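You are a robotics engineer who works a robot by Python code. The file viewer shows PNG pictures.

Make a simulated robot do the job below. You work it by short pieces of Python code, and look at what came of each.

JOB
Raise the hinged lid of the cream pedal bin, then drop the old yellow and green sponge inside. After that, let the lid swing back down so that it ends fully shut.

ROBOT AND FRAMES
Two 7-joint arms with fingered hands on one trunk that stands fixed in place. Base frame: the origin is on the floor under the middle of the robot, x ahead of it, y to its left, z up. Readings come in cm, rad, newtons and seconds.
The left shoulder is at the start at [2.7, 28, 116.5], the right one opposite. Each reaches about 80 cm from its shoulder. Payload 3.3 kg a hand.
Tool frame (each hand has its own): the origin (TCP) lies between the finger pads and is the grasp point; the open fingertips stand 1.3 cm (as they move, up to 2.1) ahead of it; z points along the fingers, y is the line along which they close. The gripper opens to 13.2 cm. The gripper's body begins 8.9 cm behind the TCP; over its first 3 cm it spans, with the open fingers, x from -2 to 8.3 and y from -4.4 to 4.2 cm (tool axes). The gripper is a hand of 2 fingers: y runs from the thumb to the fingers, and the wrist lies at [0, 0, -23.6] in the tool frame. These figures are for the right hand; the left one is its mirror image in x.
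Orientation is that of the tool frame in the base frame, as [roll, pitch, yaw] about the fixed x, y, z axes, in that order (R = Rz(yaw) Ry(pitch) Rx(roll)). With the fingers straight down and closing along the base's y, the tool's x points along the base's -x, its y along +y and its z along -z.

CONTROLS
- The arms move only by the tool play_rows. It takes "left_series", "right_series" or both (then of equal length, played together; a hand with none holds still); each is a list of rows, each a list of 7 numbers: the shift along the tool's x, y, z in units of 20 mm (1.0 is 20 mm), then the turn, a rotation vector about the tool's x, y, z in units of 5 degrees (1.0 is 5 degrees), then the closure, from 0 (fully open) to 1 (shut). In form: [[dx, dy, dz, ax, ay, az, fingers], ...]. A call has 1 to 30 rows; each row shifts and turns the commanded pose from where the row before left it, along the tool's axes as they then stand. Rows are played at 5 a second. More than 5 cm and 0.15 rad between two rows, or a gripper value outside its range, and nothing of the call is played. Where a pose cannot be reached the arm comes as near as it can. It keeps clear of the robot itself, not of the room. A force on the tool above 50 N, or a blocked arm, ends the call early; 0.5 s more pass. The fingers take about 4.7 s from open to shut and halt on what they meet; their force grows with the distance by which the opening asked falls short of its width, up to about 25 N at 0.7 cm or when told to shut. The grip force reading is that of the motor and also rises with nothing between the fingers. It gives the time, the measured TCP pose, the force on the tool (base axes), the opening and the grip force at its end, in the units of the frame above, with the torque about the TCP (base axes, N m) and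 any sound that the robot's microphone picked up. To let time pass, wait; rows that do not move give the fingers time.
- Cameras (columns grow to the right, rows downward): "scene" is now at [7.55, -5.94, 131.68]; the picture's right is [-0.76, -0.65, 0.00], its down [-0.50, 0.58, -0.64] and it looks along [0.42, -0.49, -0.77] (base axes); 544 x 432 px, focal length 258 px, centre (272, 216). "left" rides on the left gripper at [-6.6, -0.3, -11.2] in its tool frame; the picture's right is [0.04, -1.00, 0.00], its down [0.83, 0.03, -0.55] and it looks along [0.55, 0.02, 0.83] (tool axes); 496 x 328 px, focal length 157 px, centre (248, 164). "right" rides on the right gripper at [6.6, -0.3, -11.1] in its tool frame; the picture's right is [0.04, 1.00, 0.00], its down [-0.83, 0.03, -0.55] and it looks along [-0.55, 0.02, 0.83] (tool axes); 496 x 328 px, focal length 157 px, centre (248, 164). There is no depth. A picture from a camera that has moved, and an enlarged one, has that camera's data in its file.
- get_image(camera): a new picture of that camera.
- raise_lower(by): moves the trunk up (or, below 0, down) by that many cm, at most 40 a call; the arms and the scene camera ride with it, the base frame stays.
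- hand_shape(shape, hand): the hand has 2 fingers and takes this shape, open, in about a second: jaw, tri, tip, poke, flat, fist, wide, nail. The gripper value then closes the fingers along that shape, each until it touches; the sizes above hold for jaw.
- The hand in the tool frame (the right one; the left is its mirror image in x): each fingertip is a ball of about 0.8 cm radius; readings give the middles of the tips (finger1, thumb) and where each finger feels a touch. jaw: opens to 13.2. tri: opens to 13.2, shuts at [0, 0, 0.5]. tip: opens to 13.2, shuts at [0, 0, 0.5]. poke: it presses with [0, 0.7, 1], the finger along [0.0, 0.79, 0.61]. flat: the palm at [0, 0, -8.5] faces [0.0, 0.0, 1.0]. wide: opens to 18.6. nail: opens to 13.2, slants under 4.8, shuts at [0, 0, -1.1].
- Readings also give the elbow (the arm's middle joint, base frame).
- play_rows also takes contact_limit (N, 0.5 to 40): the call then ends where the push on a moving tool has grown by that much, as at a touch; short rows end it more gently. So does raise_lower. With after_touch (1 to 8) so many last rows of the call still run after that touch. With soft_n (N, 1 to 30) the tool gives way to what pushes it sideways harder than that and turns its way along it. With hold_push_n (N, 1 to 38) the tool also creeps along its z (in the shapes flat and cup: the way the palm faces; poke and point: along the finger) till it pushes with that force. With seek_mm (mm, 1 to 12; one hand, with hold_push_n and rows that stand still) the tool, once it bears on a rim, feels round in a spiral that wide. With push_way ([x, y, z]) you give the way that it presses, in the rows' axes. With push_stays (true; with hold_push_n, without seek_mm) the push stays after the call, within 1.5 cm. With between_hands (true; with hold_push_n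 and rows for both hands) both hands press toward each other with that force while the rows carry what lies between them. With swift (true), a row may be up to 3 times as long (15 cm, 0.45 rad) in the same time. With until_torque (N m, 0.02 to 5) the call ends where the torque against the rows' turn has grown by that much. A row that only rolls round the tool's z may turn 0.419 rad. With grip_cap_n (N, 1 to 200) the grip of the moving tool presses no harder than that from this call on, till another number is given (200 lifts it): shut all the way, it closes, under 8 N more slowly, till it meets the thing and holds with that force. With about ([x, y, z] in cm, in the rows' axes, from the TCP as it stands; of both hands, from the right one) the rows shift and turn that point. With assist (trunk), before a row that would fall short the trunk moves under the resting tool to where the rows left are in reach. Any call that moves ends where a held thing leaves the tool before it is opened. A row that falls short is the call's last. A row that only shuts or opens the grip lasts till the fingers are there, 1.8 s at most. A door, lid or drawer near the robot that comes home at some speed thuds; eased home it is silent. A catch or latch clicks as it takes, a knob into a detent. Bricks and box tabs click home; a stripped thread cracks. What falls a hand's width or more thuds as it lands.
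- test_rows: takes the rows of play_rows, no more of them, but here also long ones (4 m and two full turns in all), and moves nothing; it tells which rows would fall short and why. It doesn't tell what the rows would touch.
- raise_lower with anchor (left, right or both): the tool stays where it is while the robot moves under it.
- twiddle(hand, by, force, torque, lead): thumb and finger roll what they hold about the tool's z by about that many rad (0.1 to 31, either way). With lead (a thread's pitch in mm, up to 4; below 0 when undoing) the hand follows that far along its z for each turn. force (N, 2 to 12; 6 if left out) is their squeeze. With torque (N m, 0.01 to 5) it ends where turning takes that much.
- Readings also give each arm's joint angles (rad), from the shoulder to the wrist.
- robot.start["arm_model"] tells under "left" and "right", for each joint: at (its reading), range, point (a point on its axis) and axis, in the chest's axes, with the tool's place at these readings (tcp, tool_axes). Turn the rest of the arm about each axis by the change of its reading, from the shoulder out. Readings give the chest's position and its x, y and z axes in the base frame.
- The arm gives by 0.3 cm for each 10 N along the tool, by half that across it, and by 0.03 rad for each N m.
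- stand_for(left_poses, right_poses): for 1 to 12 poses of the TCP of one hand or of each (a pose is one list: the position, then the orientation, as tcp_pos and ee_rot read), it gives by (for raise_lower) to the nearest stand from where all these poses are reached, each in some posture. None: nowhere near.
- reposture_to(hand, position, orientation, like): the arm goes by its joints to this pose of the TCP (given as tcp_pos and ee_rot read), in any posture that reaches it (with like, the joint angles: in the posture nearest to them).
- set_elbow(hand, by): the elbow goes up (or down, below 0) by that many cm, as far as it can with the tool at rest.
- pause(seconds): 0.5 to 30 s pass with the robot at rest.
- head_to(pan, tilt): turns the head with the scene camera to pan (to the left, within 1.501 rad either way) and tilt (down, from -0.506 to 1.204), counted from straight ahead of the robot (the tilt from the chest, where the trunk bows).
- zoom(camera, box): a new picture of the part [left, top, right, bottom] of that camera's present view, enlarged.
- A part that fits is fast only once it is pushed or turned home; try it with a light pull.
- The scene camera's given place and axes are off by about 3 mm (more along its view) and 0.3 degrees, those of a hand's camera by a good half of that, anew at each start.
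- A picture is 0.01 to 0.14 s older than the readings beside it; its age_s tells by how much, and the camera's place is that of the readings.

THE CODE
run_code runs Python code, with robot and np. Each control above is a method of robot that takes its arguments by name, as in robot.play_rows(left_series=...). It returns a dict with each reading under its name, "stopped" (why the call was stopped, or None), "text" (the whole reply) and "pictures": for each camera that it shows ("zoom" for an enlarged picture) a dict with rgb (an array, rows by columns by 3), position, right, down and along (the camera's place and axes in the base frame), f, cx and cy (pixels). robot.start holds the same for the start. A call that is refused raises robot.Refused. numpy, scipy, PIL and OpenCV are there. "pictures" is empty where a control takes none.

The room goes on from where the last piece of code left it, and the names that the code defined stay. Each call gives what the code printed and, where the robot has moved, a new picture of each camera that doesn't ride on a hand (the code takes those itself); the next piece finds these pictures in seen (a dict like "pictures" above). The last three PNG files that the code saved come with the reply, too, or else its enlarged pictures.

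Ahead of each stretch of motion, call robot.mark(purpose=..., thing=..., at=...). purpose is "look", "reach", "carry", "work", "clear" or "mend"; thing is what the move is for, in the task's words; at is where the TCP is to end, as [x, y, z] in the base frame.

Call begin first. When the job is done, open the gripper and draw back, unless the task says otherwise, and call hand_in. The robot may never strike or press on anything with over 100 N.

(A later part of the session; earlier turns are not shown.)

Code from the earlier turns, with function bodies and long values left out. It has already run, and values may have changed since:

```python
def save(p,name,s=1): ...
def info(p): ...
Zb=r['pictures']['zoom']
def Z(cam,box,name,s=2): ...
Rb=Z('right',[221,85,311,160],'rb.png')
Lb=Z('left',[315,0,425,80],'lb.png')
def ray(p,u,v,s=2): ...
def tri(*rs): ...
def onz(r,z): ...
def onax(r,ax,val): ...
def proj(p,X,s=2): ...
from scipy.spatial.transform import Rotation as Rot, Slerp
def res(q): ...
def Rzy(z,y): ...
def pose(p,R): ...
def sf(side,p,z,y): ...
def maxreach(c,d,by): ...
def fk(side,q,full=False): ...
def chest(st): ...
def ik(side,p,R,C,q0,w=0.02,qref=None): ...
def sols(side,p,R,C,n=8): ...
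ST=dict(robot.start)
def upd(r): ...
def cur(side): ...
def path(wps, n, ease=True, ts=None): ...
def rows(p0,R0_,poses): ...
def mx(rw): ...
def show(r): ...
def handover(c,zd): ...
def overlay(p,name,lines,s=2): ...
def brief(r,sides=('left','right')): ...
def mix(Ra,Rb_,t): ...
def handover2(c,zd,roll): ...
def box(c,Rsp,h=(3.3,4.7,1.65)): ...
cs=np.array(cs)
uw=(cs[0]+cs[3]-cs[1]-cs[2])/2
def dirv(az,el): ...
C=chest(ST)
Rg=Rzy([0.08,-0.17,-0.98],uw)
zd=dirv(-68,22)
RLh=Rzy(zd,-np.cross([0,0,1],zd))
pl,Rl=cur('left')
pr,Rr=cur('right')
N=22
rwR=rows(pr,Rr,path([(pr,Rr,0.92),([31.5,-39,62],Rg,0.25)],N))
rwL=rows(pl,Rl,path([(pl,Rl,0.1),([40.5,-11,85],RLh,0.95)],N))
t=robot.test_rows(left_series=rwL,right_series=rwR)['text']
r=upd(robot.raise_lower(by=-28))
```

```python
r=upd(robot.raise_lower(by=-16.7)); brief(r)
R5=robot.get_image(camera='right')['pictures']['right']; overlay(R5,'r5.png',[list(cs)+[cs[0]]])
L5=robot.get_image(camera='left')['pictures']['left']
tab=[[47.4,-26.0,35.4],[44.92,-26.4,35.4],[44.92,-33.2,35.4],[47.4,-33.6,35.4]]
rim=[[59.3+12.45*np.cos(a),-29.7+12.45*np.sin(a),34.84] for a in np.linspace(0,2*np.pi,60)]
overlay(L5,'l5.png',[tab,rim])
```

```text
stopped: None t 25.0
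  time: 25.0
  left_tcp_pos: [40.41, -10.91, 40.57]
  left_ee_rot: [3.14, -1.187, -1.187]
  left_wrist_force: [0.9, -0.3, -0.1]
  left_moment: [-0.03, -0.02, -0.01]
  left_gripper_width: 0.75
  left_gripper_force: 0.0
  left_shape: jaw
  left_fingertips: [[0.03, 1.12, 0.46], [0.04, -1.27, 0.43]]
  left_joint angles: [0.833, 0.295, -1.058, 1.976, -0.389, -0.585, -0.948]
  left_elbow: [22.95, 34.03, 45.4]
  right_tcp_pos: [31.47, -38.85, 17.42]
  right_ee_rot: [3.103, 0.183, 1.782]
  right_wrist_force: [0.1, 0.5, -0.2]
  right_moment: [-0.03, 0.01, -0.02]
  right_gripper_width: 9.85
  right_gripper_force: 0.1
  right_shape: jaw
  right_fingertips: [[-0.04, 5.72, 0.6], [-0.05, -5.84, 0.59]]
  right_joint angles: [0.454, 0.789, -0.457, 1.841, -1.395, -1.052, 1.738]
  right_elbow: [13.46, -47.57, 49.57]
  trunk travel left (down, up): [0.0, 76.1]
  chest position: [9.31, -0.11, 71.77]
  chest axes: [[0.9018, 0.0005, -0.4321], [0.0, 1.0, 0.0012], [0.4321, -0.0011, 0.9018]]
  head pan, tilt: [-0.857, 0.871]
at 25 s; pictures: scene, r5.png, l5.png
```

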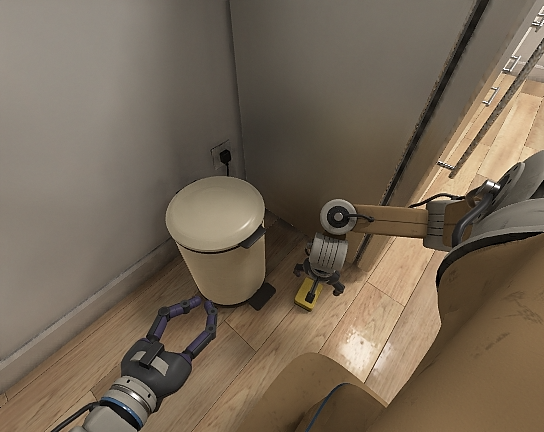

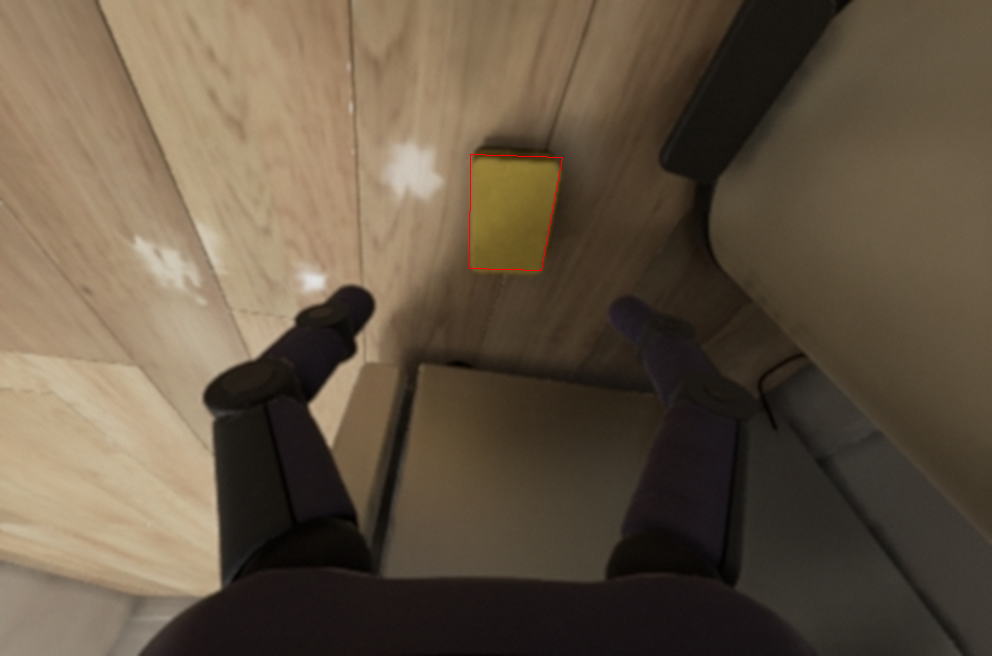

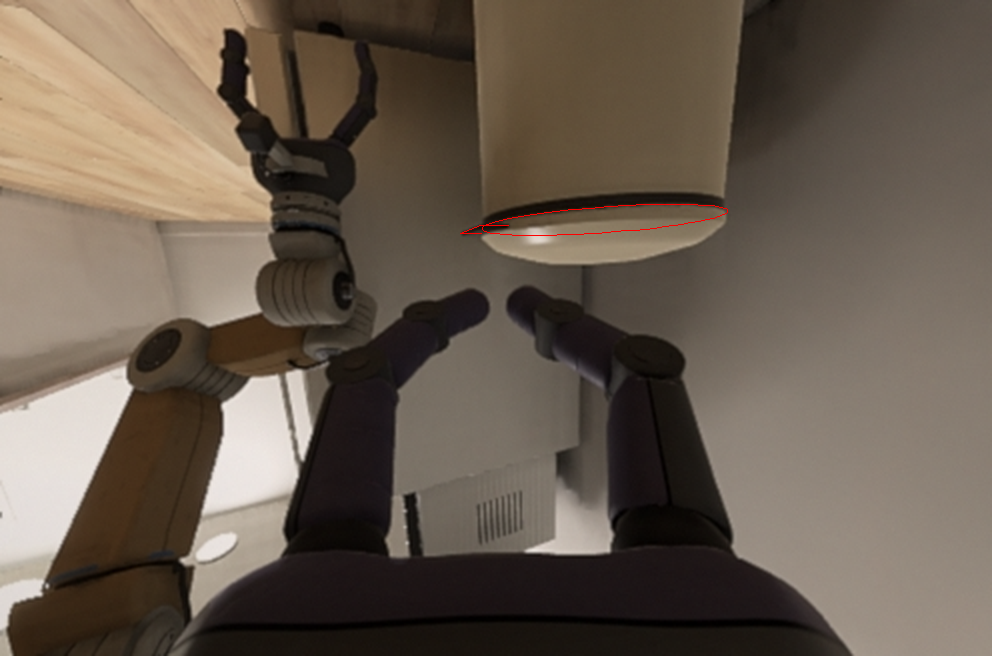

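```python
pl,Rl=cur('left'); pr,Rr=cur('right')
def RLof(az,el,roll=0):
    zd=dirv(az,el); return Rzy(zd,-np.cross([0,0,1],zd))@Rot.from_euler('z',np.radians(roll)).as_matrix()
ys=np.arange(-20,-31,-0.5)
for az in (-58,-64,-70,-76):
    for el in (14,20,26,32):
        R=RLof(az,el)
        t=robot.test_rows(left_series=rows(pl,Rl,[(np.array([44.8,y,33.9]),R,.95) for y in ys]))
        print(az,el,t['text'].split('\n')[0][:210])
print({k:v for k,v in t.items() if k!='text'})
L6=Z('left',[215,85,295,140],'l6.png')
S6=Z('scene',[155,165,285,265],'s6.png')
```

```text
-58 14 left hand would fall short: row 13, 14, 15, 16, 17, 18, 19, 20, 21, 22 (row 13: the arm would meet the robot's body; short by 0.5 cm and 0.0 rad; no clear posture reaches the last pose from here; with assist th
-58 20 left hand would fall short: row 14, 15, 16, 17, 18, 19, 20, 21, 22 (row 14: the arm would meet the robot's body; short by 0.5 cm and 0.0 rad; no clear posture reaches the last pose from here; with assist the ro
-58 26 left hand would fall short: row 15, 16, 17, 18, 19, 20, 21, 22 (row 15: the arm would meet the robot's body; short by 0.5 cm and 0.0 rad; no clear posture reaches the last pose from here; with assist the robot 
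-58 32 left hand would fall short: row 14, 15, 16, 17, 18, 19, 20, 21, 22 (row 14: the arm would meet the robot's body; short by 0.5 cm and 0.0 rad; no clear posture reaches the last pose from here; with assist the ro
-64 14 left hand would fall short: row 15, 16, 17, 18, 19, 20, 21, 22 (row 15: the arm would meet the robot's body; short by 0.5 cm and 0.0 rad; no clear posture reaches the last pose from here; with assist the robot 
-64 20 left hand would fall short: row 16, 17, 18, 19, 20, 21, 22 (row 16: the arm would meet the robot's body; short by 0.3 cm and 0.0 rad; no clear posture reaches the last pose from here; with assist the robot look
-64 26 left hand would fall short: row 16, 17, 18, 19, 20, 21, 22 (row 16: the arm would meet the robot's body; short by 0.3 cm and 0.0 rad; no clear posture reaches the last pose from here; with assist the robot look
-64 32 left hand would fall short: row 15, 16, 17, 18, 19, 20, 21, 22 (row 15: the arm would meet the robot's body; short by 0.5 cm and 0.0 rad; no clear posture reaches the last pose from here; with assist the robot 
-70 14 left hand would fall short: row 16, 17, 18, 19, 20, 21, 22 (row 16: the arm would meet the robot's body; short by 0.5 cm and 0.0 rad; no clear posture reaches the last pose from here; with assist the robot look
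-70 20 left hand would fall short: row 17, 18, 19, 20, 21, 22 (row 17: the arm would meet the robot's body; short by 0.5 cm and 0.0 rad; no clear posture reaches the last pose from here; with assist the robot looks fo
-70 26 left hand would fall short: row 17, 18, 19, 20, 21, 22 (row 17: the arm would meet the robot's body; short by 0.5 cm and 0.0 rad; no clear posture reaches the last pose from here; with assist the robot looks fo
-70 32 left hand would fall short: row 15, 16, 17, 18, 19, 20, 21, 22 (row 15: the arm would meet the robot's body; short by 0.5 cm and 0.0 rad; no clear posture reaches the last pose from here; with assist the robot 
-76 14 left hand would fall short: row 16, 17, 18, 19, 20, 21, 22 (row 16: the arm would meet the robot's body; short by 0.5 cm and 0.0 rad; no clear posture reaches the last pose from here; with assist the robot look
-76 20 left hand would fall short: row 17, 18, 19, 20, 21, 22 (row 17: the arm would meet the robot's body; short by 0.5 cm and 0.0 rad; no clear posture reaches the last pose from here; with assist the robot looks fo
-76 26 left hand would fall short: row 17, 18, 19, 20, 21, 22 (row 17: the arm would meet the robot's body; short by 0.4 cm and 0.0 rad; no clear posture reaches the last pose from here; with assist the robot looks fo
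-76 32 left hand would fall short: row 15, 16, 17, 18, 19, 20, 21, 22 (row 15: the arm would meet the robot's body; short by 0.4 cm and 0.0 rad; no clear posture reaches the last pose from here; with assist the robot 
{'stopped': None, 'left hand would fall short': "row 15, 16, 17, 18, 19, 20, 21, 22 (row 15: the arm would meet the robot's body; short by 0.4 cm and 0.0 rad; no clear posture reaches the last pose from here; with assist the robot looks for a place from which the rows are in reach)", 'left fingertips at the last pose, as now bent (base frame)': [[43.9, -31.2, 33.6], [46.1, -30.6, 33.7]], 'pictures': {}}
l6.png {'position': [35.74, 1.13, 38.7], 'right': [0.9335, 0.3567, 0.0368], 'down': [-0.1055, 0.1752, 0.9789], 'along': [0.3426, -0.9177, 0.2011], 'f': 937.3, 'cx': 206.3, 'cy': 471.1, 'age_s': 0.047, 'rgb': (328, 496, 3)}
s6.png {'position': [19.81, -5.93, 85.54], 'right': [-0.7564, -0.6541, 0.0026], 'down': [-0.5032, 0.5793, -0.6413], 'along': [0.418, -0.4864, -0.7673], 'f': 1080.7, 'cx': 489.6, 'cy': 220.2, 'age_s': 0.024, 'rgb': (432, 544, 3)}
at 25 s; pictures: scene, l6.png, s6.png
```

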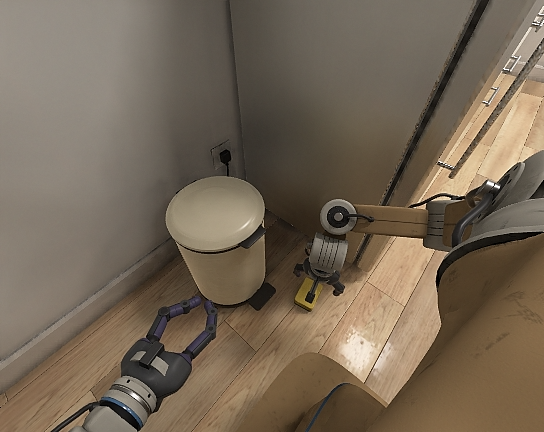

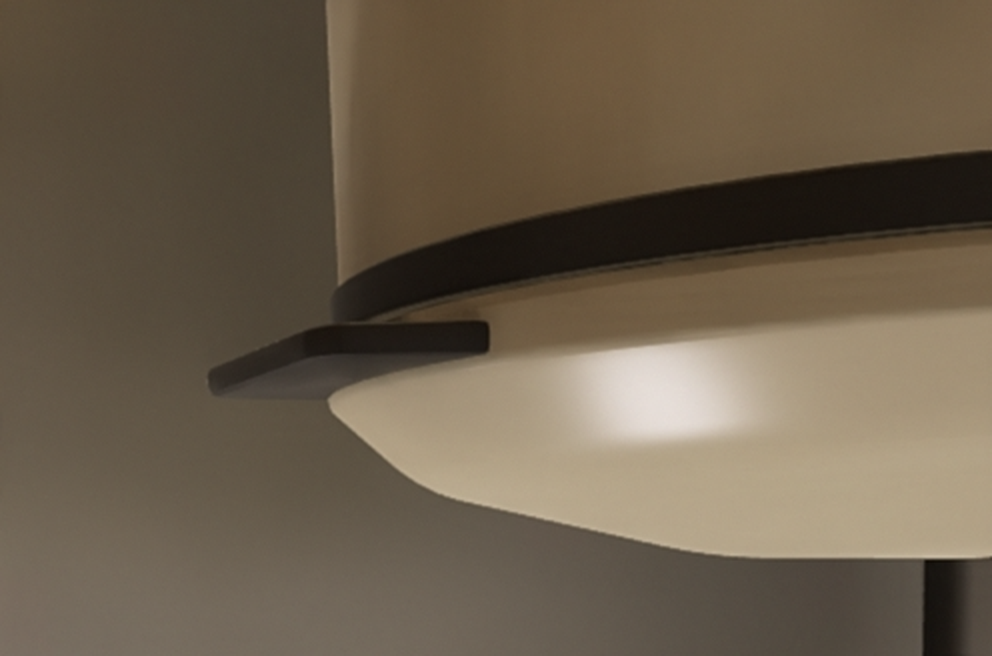

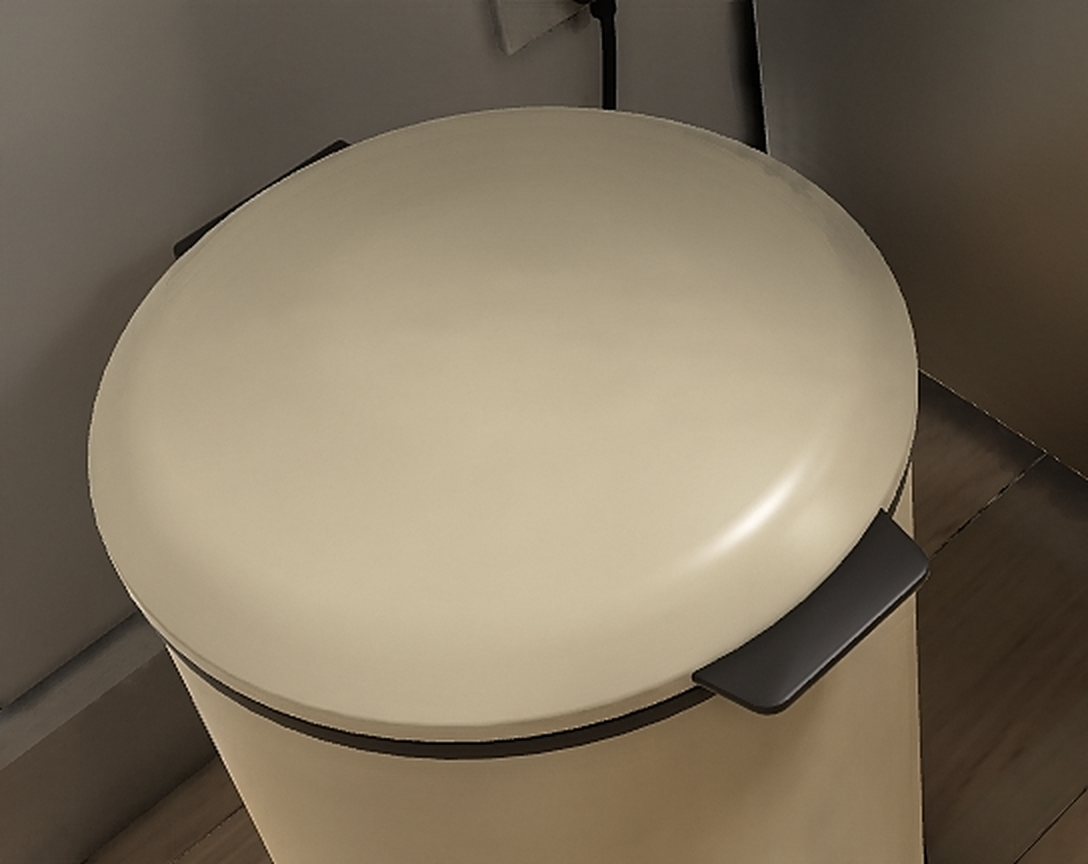

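```python
print('tab root L',tri(ray(L6,488,352),ray(S6,694,675),ray(Rb,581,248)),tri(ray(L6,488,352),ray(S6,694,675)),tri(ray(L6,488,352),ray(Lb,442,536)))
print('tab root L bottom',tri(ray(L6,488,321),ray(S6,694,683)))
print('tab front L',tri(ray(L6,304,356),ray(S6,768,712),ray(Rb,580,208)))
print('tab front R',tri(ray(L6,208,394),ray(S6,934,567),ray(Rb,470,203)))
print('hinge',tri(ray(S6,174,248),ray(Zb,306,248),ray(Rb,532,593)),tri(ray(S6,340,140),ray(Zb,389,180),ray(Rb,438,590)))
print('ring front',onax(ray(L6,332,300),1,-27),'body',onax(ray(L6,338,260),1,-27))
H=np.array([71.8,0,35.0])
tipL=np.array([0,-0.88,0.47])  # thumb = bin-side tip
def lidpose(th,y=-27.5,r=25.9,d=1.05):
    t=np.radians(th); e=np.array([-np.cos(t),0,np.sin(t)]); n=np.array([-np.sin(t),0,-np.cos(t)])
    b=H+r*e+d*n+[0,y,0]
    R=RLof(np.interp(th,[0,30,60,70],[-72,-70,-60,-56]),np.interp(th,[0,30,60,70],[22,14,9,8]))
    return b-R@tipL,R,1
ths=list(range(0,40,5))+list(range(40,72,2))
print(ths)
print(robot.test_rows(left_series=rows(pl,Rl,[lidpose(t) for t in ths]))['text'])
for t in (0,30,50,55,60): print(t,lidpose(t)[0])
Pf=np.array([33.72,-41.1,2.0])
Rg2=Rzy([0.06,-0.17,-0.98],uw)
print(robot.test_rows(right_series=rows(pr,Rr,path([(pr,Rr,.25),(Pf,Rg2,.3)],10)))['text'])
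```

```text
tab root L (array([ 47.46, -26.1 ,  35.65]), [0.06, 0.08, 0.07]) (array([ 47.41, -26.  ,  35.7 ]), [0.03, 0.03]) (array([ 47.32, -25.75,  35.74]), [0.02, 0.02])
tab root L bottom (array([ 47.44, -25.99,  35.26]), [0.01, 0.01])
tab front L (array([ 44.91, -26.55,  35.73]), [0.2, 0.12, 0.12])
tab front R (array([ 44.99, -33.27,  35.59]), [0.07, 0.11, 0.08])
hinge (array([ 71.79, -26.37,  35.86]), [0.11, 0.23, 0.18]) (array([ 71.81, -33.15,  35.89]), [0.09, 0.21, 0.17])
ring front [ 45.33 -27.    34.85] body [ 45.45 -27.    34.28]
[0, 5, 10, 15, 20, 25, 30, 35, 40, 42, 44, 46, 48, 50, 52, 54, 56, 58, 60, 62, 64, 66, 68, 70]
left hand would fall short: row 24 (row 24: the arm would meet the robot's body; short by 1.0 cm and 0.017 rad; no clear posture reaches the last pose from here; with assist the robot looks for a place from which the rows are in reach)
left fingertips at the last pose, as now bent (base frame): [[60.4, -28.6, 58.9], [62.2, -27.3, 58.9]]
0 [ 44.93 -27.36  34.13]
30 [ 47.86 -27.37  47.15]
50 [ 53.35 -27.48  54.25]
55 [ 55.09 -27.51  55.69]
60 [ 56.95 -27.54  56.98]
every row is in reach
right fingertips at the last pose, as now bent (base frame): [[39.4, -40.1, 1.5], [28.1, -42.5, 1.3]]
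at 25 s; pictures: scene
```

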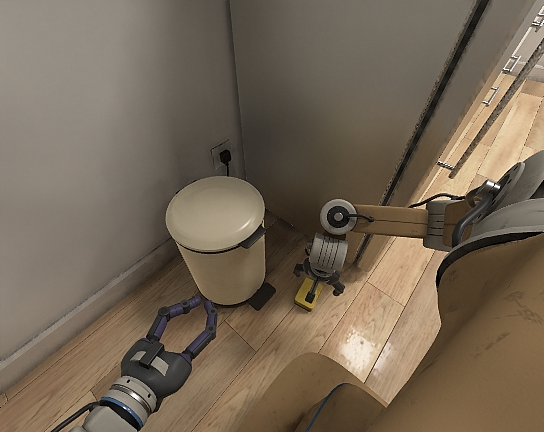

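```python
H=np.array([71.8,0,35.3])
p0,Rl0,_=lidpose(0,y=-27.4,d=1.75); print(p0)
rwL=rows(pl,Rl,path([(pl,Rl,0.95),(p0+[-1.3,4.5,0.2],Rl0,1),(p0,Rl0,1)],14))
t=robot.test_rows(left_series=rwL)['text']; print(t,mx(rwL))
assert t.startswith('every')
robot.mark(purpose='reach',thing='hinged lid of the cream pedal bin',at=p0.tolist())
r=upd(robot.play_rows(left_series=rwL)); brief(r,['left'])
L7=Z('left',[188,110,308,200],'l7.png')
S7=Z('scene',[210,205,290,275],'s7.png')
pl,Rl=cur('left'); print([pl+Rl@np.array(t) for t in ST['left_fingertips']])
```

```text
[ 44.93 -27.26  33.73]
every row is in reach
left fingertips at the last pose, as now bent (base frame): [[44.1, -28.1, 33.5], [46.2, -27.3, 33.5]] (np.float64(1.7925131138910277), np.float64(0.008044490059269042))
stopped: None t 28.6
  time: 28.6
  left_tcp_pos: [44.94, -27.23, 33.52]
  left_ee_rot: [3.141, -1.19, -1.256]
  left_wrist_force: [0.1, 0.1, -0.6]
  left_moment: [0.02, -0.02, 0.01]
  left_gripper_width: 0.0
  left_gripper_force: 2.8
  left_shape: jaw
  left_fingertips: [[-0.09, 0.59, 0.49], [-0.04, -0.72, 0.34]]
  left_joint angles: [1.131, -0.258, -1.4, 0.965, -0.141, -0.147, -0.925]
  left_elbow: [28.66, 18.13, 50.26]
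  left joints allow a turn about the tool's z of: [1.571, 0.0]
  trunk travel left (down, up): [0.0, 76.1]
  chest position: [9.37, -0.09, 71.83]
  chest axes: [[0.9016, 0.001, -0.4326], [0.0, 1.0, 0.0023], [0.4326, -0.002, 0.9016]]
  head pan, tilt: [-0.857, 0.871]
l7.png {'position': [41.19, -14.8, 31.63], 'right': [0.9555, 0.2925, 0.038], 'down': [-0.0943, 0.1809, 0.979], 'along': [0.2794, -0.939, 0.2004], 'f': 572.8, 'cx': 248.0, 'cy': 196.8, 'age_s': 0.029, 'rgb': (328, 496, 3)}
s7.png {'position': [19.84, -6.02, 85.51], 'right': [-0.7564, -0.6542, 0.0022], 'down': [-0.5034, 0.5799, -0.6406], 'along': [0.4178, -0.4856, -0.7679], 'f': 1593.8, 'cx': 407.8, 'cy': 67.9, 'age_s': 0.04, 'rgb': (432, 544, 3)}
[array([ 44.51, -27.81,  33.25]), array([ 45.72, -27.29,  33.36])]
at 29 s; pictures: scene, l7.png, s7.png
```

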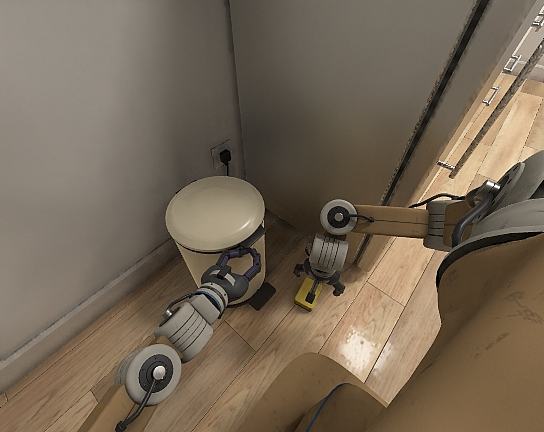

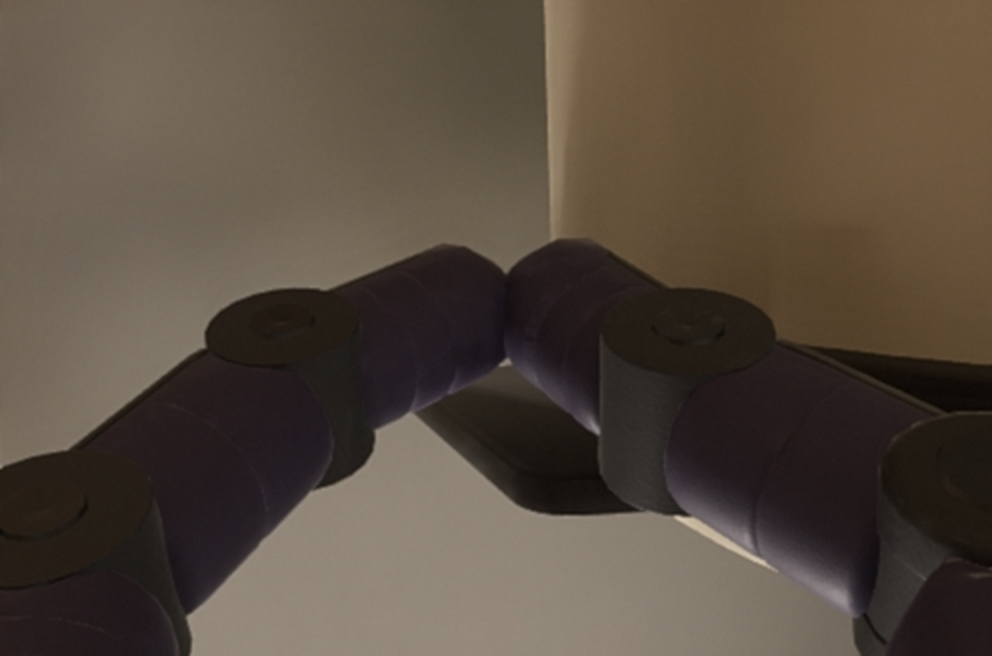

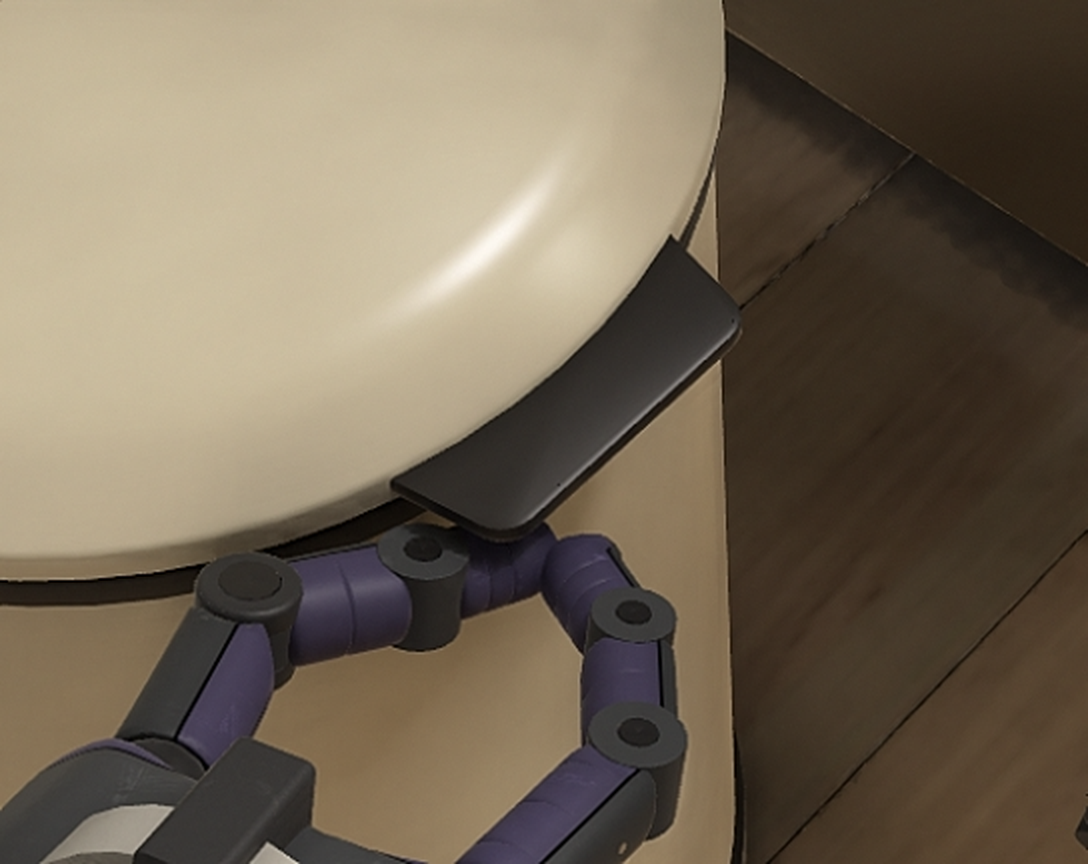

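```python
tipL=np.array([-0.04,-0.72,0.34])
def lp(th): return lidpose(th,y=np.interp(th,[0,15],[-27.3,-27.7]),r=np.interp(th,[0,3,20],[26.05,26.0,25.6]),d=1.1)
def arc(a,b,n,e0=True,e1=True):
    k=(np.arange(n)+.5)/n; v=np.ones(n)
    if e0: v=np.minimum(v,k/0.35+0.15)
    if e1: v=np.minimum(v,(1-k)/0.35+0.15)
    return [lp(a+(b-a)*u) for u in np.cumsum(v)/v.sum()]
rwL=rows(pl,Rl,arc(-1.8,30,13))
t=robot.test_rows(left_series=rwL)['text']; print(t,mx(rwL))
assert t.startswith('every')
robot.mark(purpose='work',thing='hinged lid of the cream pedal bin',at=lp(64)[0].tolist())
r=upd(robot.play_rows(left_series=rwL)); brief(r,['left'])
L8=Z('left',[188,110,308,200],'l8.png')
S8=Z('scene',[140,130,300,290],'s8.png')
def lidlines(th):
    Rm=Rot.from_euler('y',np.radians(th)).as_matrix()
    f=lambda L:[H+Rm@(np.array(p)-H) for p in L]
    return [f([[47.4,-26.0,35.7],[44.92,-26.4,35.7],[44.92,-33.2,35.7],[47.4,-33.6,35.7]]),f([[p[0],p[1],35.1] for p in rim]),rim]
overlay(S8,'s8.png',lidlines(30))
```

```text
every row is in reach
left fingertips at the last pose, as now bent (base frame): [[47.9, -28.4, 47.3], [49.1, -27.8, 47.3]] (np.float64(1.476765467413392), np.float64(0.015701036528448998))
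stopped: None t 31.7
  time: 31.7
  left_tcp_pos: [48.32, -27.67, 47.42]
  left_ee_rot: [-3.133, -1.32, -1.233]
  left_wrist_force: [-0.9, 0.7, -1.3]
  left_moment: [-0.01, -0.04, 0.03]
  left_gripper_width: 0.0
  left_gripper_force: 0.1
  left_shape: jaw
  left_fingertips: [[-0.06, 0.69, 0.57], [0.05, -0.9, 0.44]]
  left_touch: [-, [0.75, -2.09, -0.84]]
  left_joint angles: [1.26, -0.202, -1.246, 1.276, -0.227, -0.337, -0.82]
  left_elbow: [31.82, 19.61, 52.56]
  left joints allow a turn about the tool's z of: [2.443, -0.524]
  trunk travel left (down, up): [0.0, 76.1]
  chest position: [9.38, -0.08, 71.83]
  chest axes: [[0.9016, 0.0009, -0.4327], [0.0, 1.0, 0.0021], [0.4327, -0.0019, 0.9016]]
  head pan, tilt: [-0.857, 0.871]
l8.png {'position': [44.18, -15.86, 43.79], 'right': [0.9427, 0.3311, 0.0421], 'down': [-0.1466, 0.2974, 0.9434], 'along': [0.2998, -0.8955, 0.3289], 'f': 572.8, 'cx': 248.0, 'cy': 196.8, 'age_s': 0.049, 'rgb': (328, 496, 3)}
s8.png {'position': [19.85, -6.01, 85.51], 'right': [-0.7564, -0.6541, 0.0024], 'down': [-0.5034, 0.5798, -0.6406], 'along': [0.4177, -0.4857, -0.7679], 'f': 697.3, 'cx': 412.4, 'cy': 232.2, 'age_s': 0.026, 'rgb': (432, 544, 3)}
at 32 s; pictures: scene, l8.png, s8.png
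```

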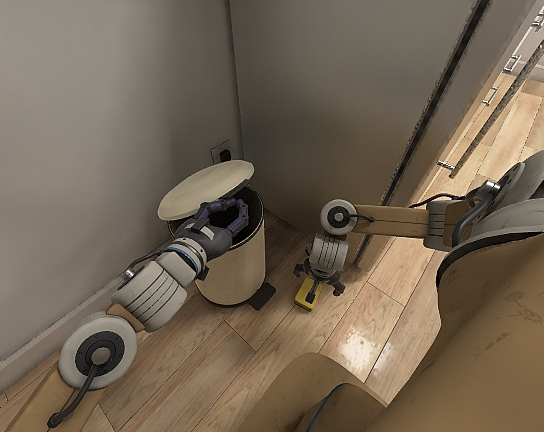

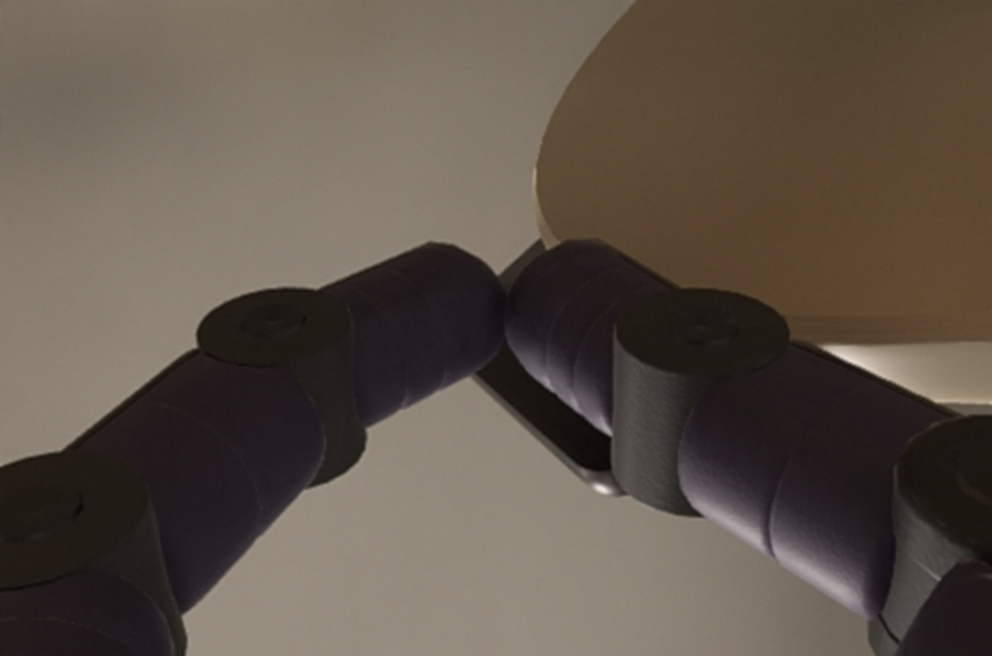

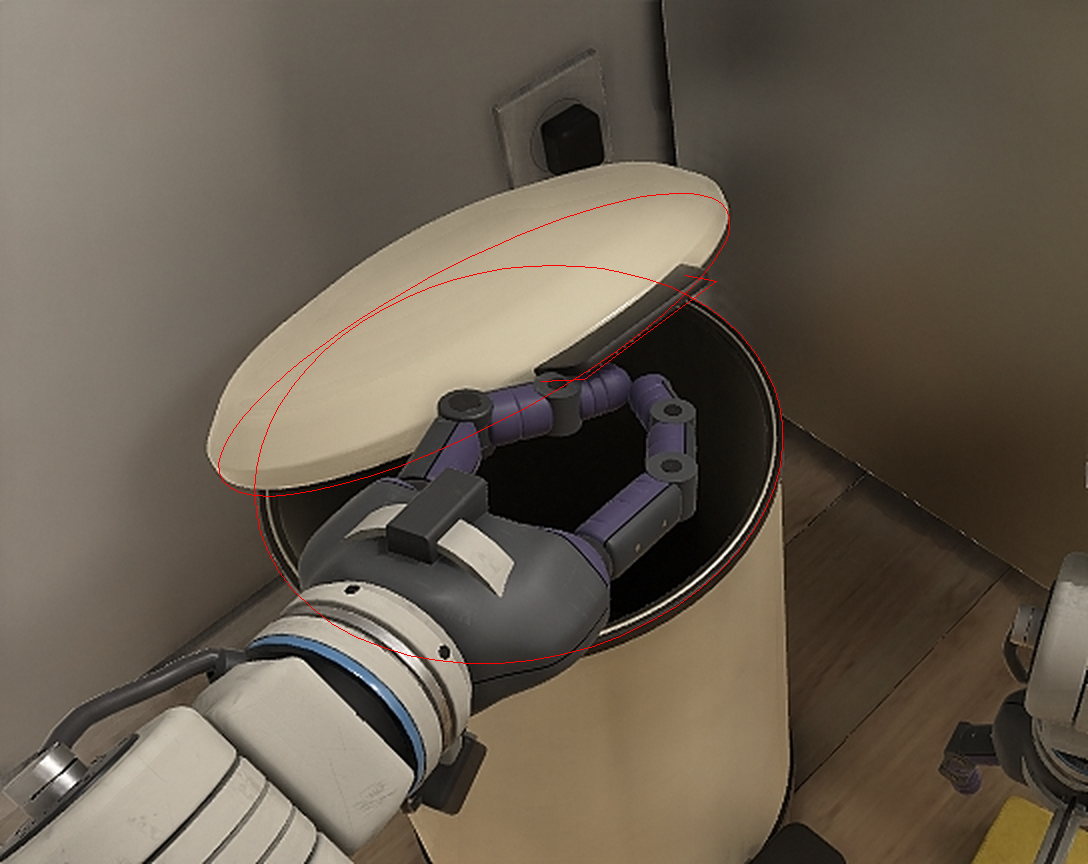

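```python
pl,Rl=cur('left')
rwL=rows(pl,Rl,arc(30,64,13))
t=robot.test_rows(left_series=rwL)['text']; print(t,mx(rwL))
assert t.startswith('every')
r=upd(robot.play_rows(left_series=rwL)); brief(r)
L9=Z('left',[188,110,308,200],'l9.png')
S9=Z('scene',[110,90,310,290],'s9.png'); overlay(S9,'s9.png',lidlines(65))
```

```text
every row is in reach
left fingertips at the last pose, as now bent (base frame): [[58.6, -28.6, 57.8], [59.8, -27.6, 57.9]] (np.float64(1.5630663445159174), np.float64(0.022760375265032974))
stopped: None t 35.1
  time: 35.1
  left_tcp_pos: [58.79, -27.73, 57.9]
  left_ee_rot: [3.112, -1.427, -0.992]
  left_wrist_force: [-1.1, 0.3, 0.3]
  left_moment: [-0.01, 0.01, 0.0]
  left_gripper_width: 0.77
  left_gripper_force: 2.9
  left_shape: jaw
  left_fingertips: [[0.02, 0.4, 0.25], [0.03, -0.75, -0.01]]
  left_joint angles: [1.597, -0.279, -1.316, 1.063, -0.094, -0.332, -0.511]
  left_elbow: [35.98, 17.28, 60.78]
  right_tcp_pos: [31.43, -38.76, 17.25]
  right_ee_rot: [3.103, 0.183, 1.782]
  right_wrist_force: [0.0, 0.3, 0.1]
  right_moment: [-0.01, 0.01, 0.03]
  right_gripper_width: 9.85
  right_gripper_force: 0.0
  right_shape: jaw
  right_fingertips: [[-0.04, 5.72, 0.6], [-0.05, -5.84, 0.59]]
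  right_joint angles: [0.452, 0.789, -0.456, 1.845, -1.398, -1.054, 1.742]
  right_elbow: [13.62, -47.84, 49.58]
  left joints allow a turn about the tool's z of: [1.222, -0.349]
  trunk travel left (down, up): [0.0, 76.1]
  chest position: [9.41, -0.09, 71.78]
  chest axes: [[0.9011, 0.001, -0.4336], [0.0, 1.0, 0.0023], [0.4336, -0.002, 0.9011]]
  head pan, tilt: [-0.857, 0.871]
l9.png {'position': [52.58, -17.25, 52.87], 'right': [0.8545, 0.5182, 0.0361], 'down': [-0.2492, 0.348, 0.9037], 'along': [0.4557, -0.7813, 0.4265], 'f': 572.8, 'cx': 248.0, 'cy': 196.8, 'age_s': 0.039, 'rgb': (328, 496, 3)}
s9.png {'position': [19.91, -6.02, 85.45], 'right': [-0.7564, -0.6542, 0.0025], 'down': [-0.5037, 0.5799, -0.6403], 'along': [0.4174, -0.4856, -0.7681], 'f': 557.8, 'cx': 405.9, 'cy': 272.2, 'age_s': 0.051, 'rgb': (432, 544, 3)}
at 36 s; pictures: scene, l9.png, s9.png
```

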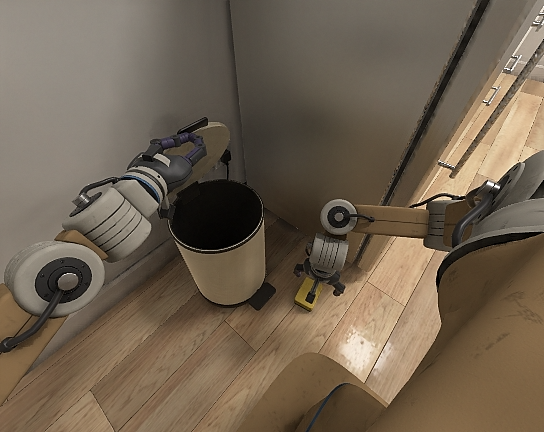

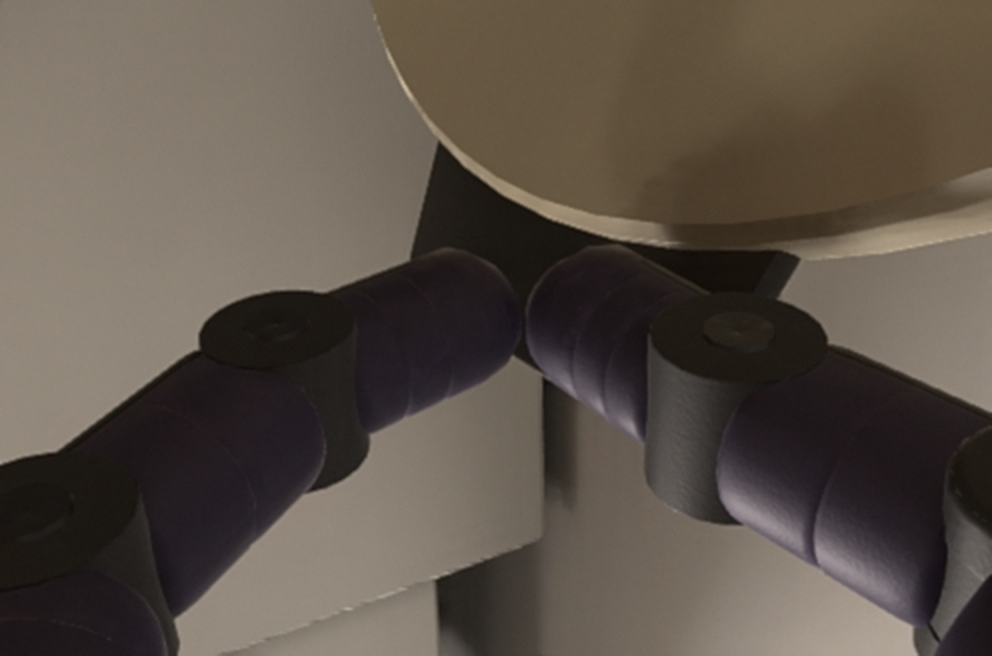

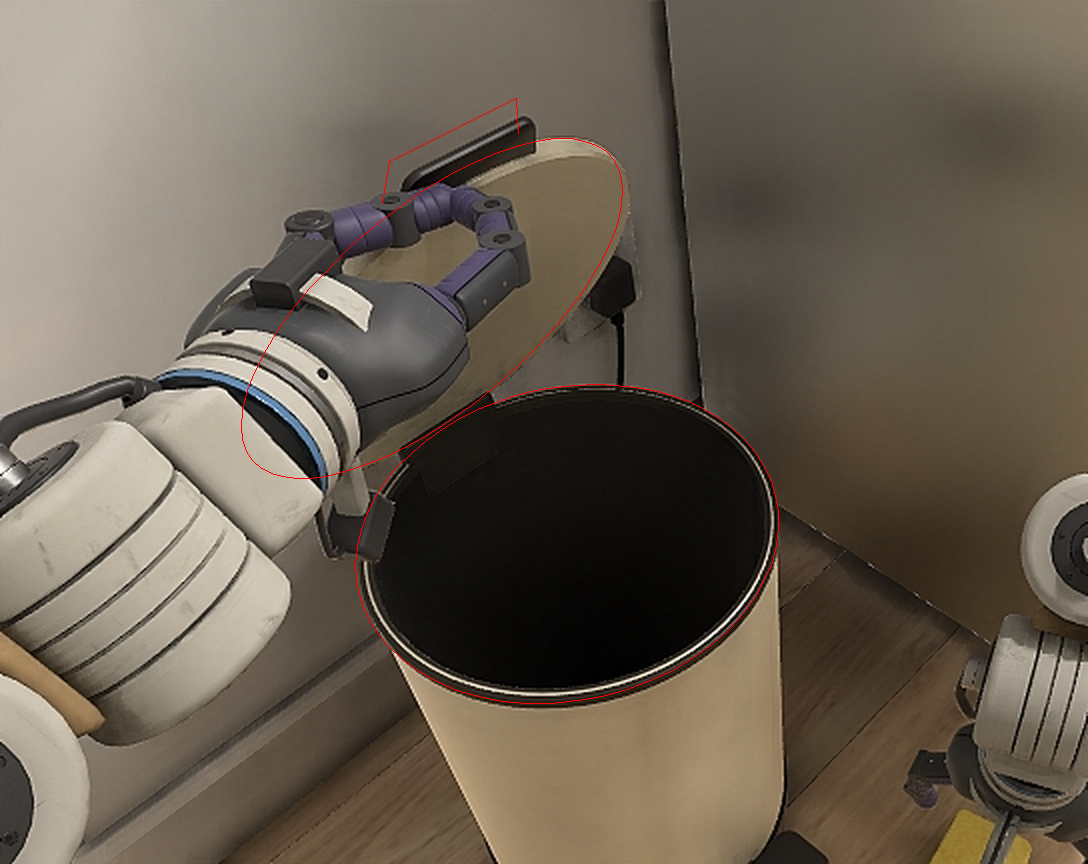

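```python
S10=Z('scene',[150,105,240,175],'s10.png')
L10=Z('left',[208,115,308,185],'l10.png')
pl,Rl=cur('left'); tips=[pl+Rl@np.array(t) for t in ST['left_fingertips']]; print(tips)
print('root R',tri(ray(L9,438,145),ray(S9,535,152)))
print('front R',tri(ray(L9,408,275),ray(S9,534,116)))
print('root L',onax(ray(L9,782,252),1,-26.0),'front L',onax(ray(S9,404,182),1,-26.5))
overlay(S10,'s10.png',[[t] for t in tips])
```

```text
s10.png {'position': [19.91, -6.02, 85.45], 'right': [-0.7564, -0.6542, 0.0025], 'down': [-0.5037, 0.5799, -0.6403], 'along': [0.4174, -0.4856, -0.7681], 'f': 1561.0, 'cx': 737.4, 'cy': 675.4, 'age_s': 0.051, 'rgb': (432, 544, 3)}
l10.png {'position': [52.59, -17.24, 52.86], 'right': [0.8543, 0.5185, 0.036], 'down': [-0.2492, 0.3477, 0.9038], 'along': [0.4561, -0.7811, 0.4263], 'f': 736.4, 'cx': 201.1, 'cy': 229.6, 'age_s': 0.04, 'rgb': (328, 496, 3)}
[array([ 58.58, -28.15,  57.89]), array([ 59.43, -27.33,  57.93])]
root R (array([ 61.08, -33.61,  57.  ]), [0.16, 0.16])
front R (array([ 60.38, -33.54,  59.07]), [0.1, 0.1])
root L [ 61.39 -26.    56.95] front L [ 60.3  -26.5   59.03]
at 36 s; pictures: l10.png, s10.png
```

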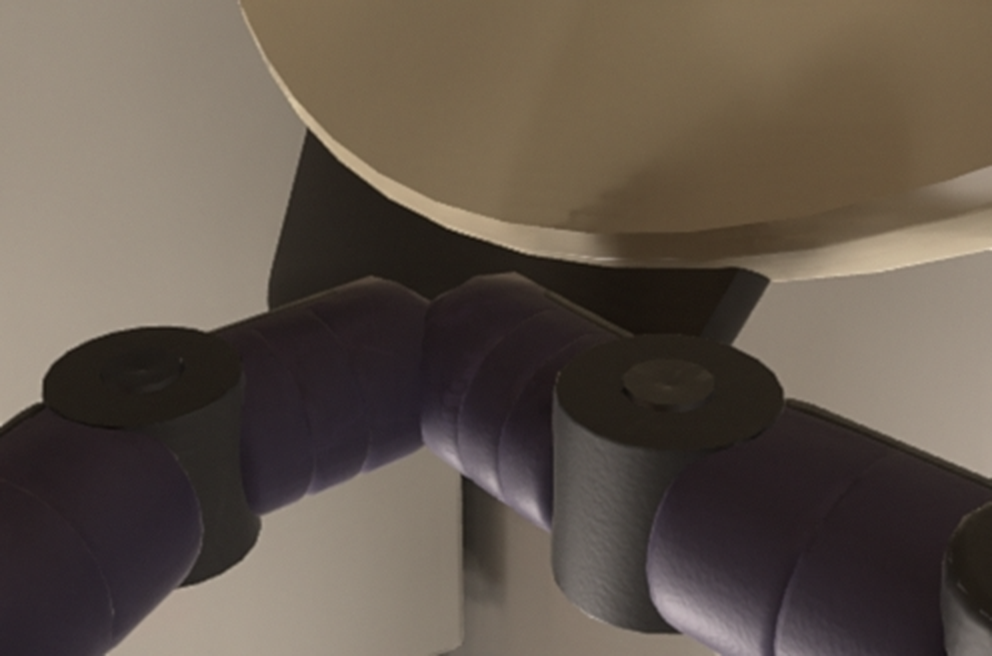

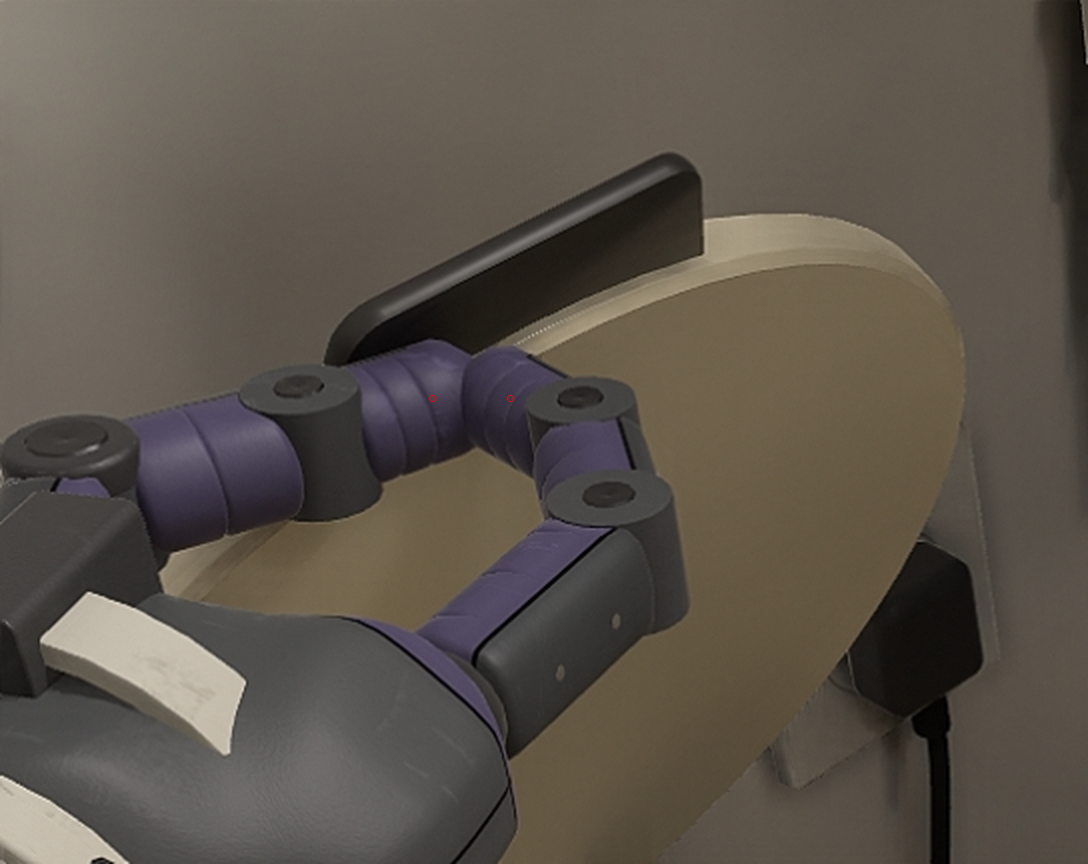

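```python
pr,Rr=cur('right')
Rg2=Rzy([0.04,-0.17,-0.98],uw)
Pf=np.array([33.68,-41.12,2.2])
rwR=rows(pr,Rr,path([(pr,Rr,.25),(Pf-5*Rg2[:,2],Rg2,.28),(Pf,Rg2,.36)],12))
t=robot.test_rows(right_series=rwR)['text']; print(t,mx(rwR))
assert t.startswith('every')
robot.mark(purpose='mend',thing='old yellow and green sponge',at=Pf.tolist())
r=upd(robot.play_rows(right_series=rwR)); brief(r)
R11=robot.get_image(camera='right')['pictures']['right']; overlay(R11,'r11.png',[list(cs)+[cs[0]]])
S11=Z('scene',[270,255,350,325],'s11.png')
pr,Rr=cur('right'); print([pr+Rr@np.array(t) for t in ST['right_fingertips']])
```

```text
every row is in reach
right fingertips at the last pose, as now bent (base frame): [[39.4, -40.2, 1.8], [28.1, -42.6, 1.8]] (np.float64(1.6084592922157295), np.float64(0.005474841762115437))
stopped: None t 38.8
  time: 38.8
  left_tcp_pos: [58.8, -27.72, 57.89]
  left_ee_rot: [3.113, -1.427, -0.992]
  left_wrist_force: [0.3, 0.5, -0.8]
  left_moment: [0.03, -0.02, -0.02]
  left_gripper_width: 0.69
  left_gripper_force: 11.1
  left_shape: jaw
  left_fingertips: [[0.01, 0.29, 0.25], [0.03, -0.75, -0.01]]
  left_joint angles: [1.597, -0.279, -1.316, 1.063, -0.094, -0.333, -0.511]
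  left_elbow: [36.25, 17.6, 60.75]
  right_tcp_pos: [33.75, -40.98, 2.17]
  right_ee_rot: [3.136, 0.174, 1.776]
  right_wrist_force: [-0.2, 0.5, 0.3]
  right_moment: [0.02, 0.01, 0.0]
  right_gripper_width: 8.38
  right_gripper_force: 0.1
  right_shape: jaw
  right_fingertips: [[0.01, 5.02, 0.66], [0.05, -5.12, 0.52]]
  right_joint angles: [0.604, 0.59, -0.782, 1.033, -0.517, -0.74, 0.939]
  right_elbow: [16.79, -42.59, 46.2]
  right joints allow a turn about the tool's z of: [5.934, -5.236]
  trunk travel left (down, up): [0.0, 76.1]
  chest position: [9.39, -0.15, 71.73]
  chest axes: [[0.901, 0.0009, -0.4338], [0.0, 1.0, 0.0021], [0.4338, -0.0019, 0.901]]
  head pan, tilt: [-0.857, 0.871]
s11.png {'position': [19.91, -6.01, 85.45], 'right': [-0.7564, -0.6542, 0.0027], 'down': [-0.5038, 0.5798, -0.6403], 'along': [0.4173, -0.4857, -0.7681], 'f': 1593.8, 'cx': 37.5, 'cy': -240.7, 'age_s': 0.045, 'rgb': (432, 544, 3)}
[array([ 38.69, -40.05,   1.55]), array([ 28.75, -42.07,   1.62])]
at 40 s; pictures: scene, r11.png, s11.png
```

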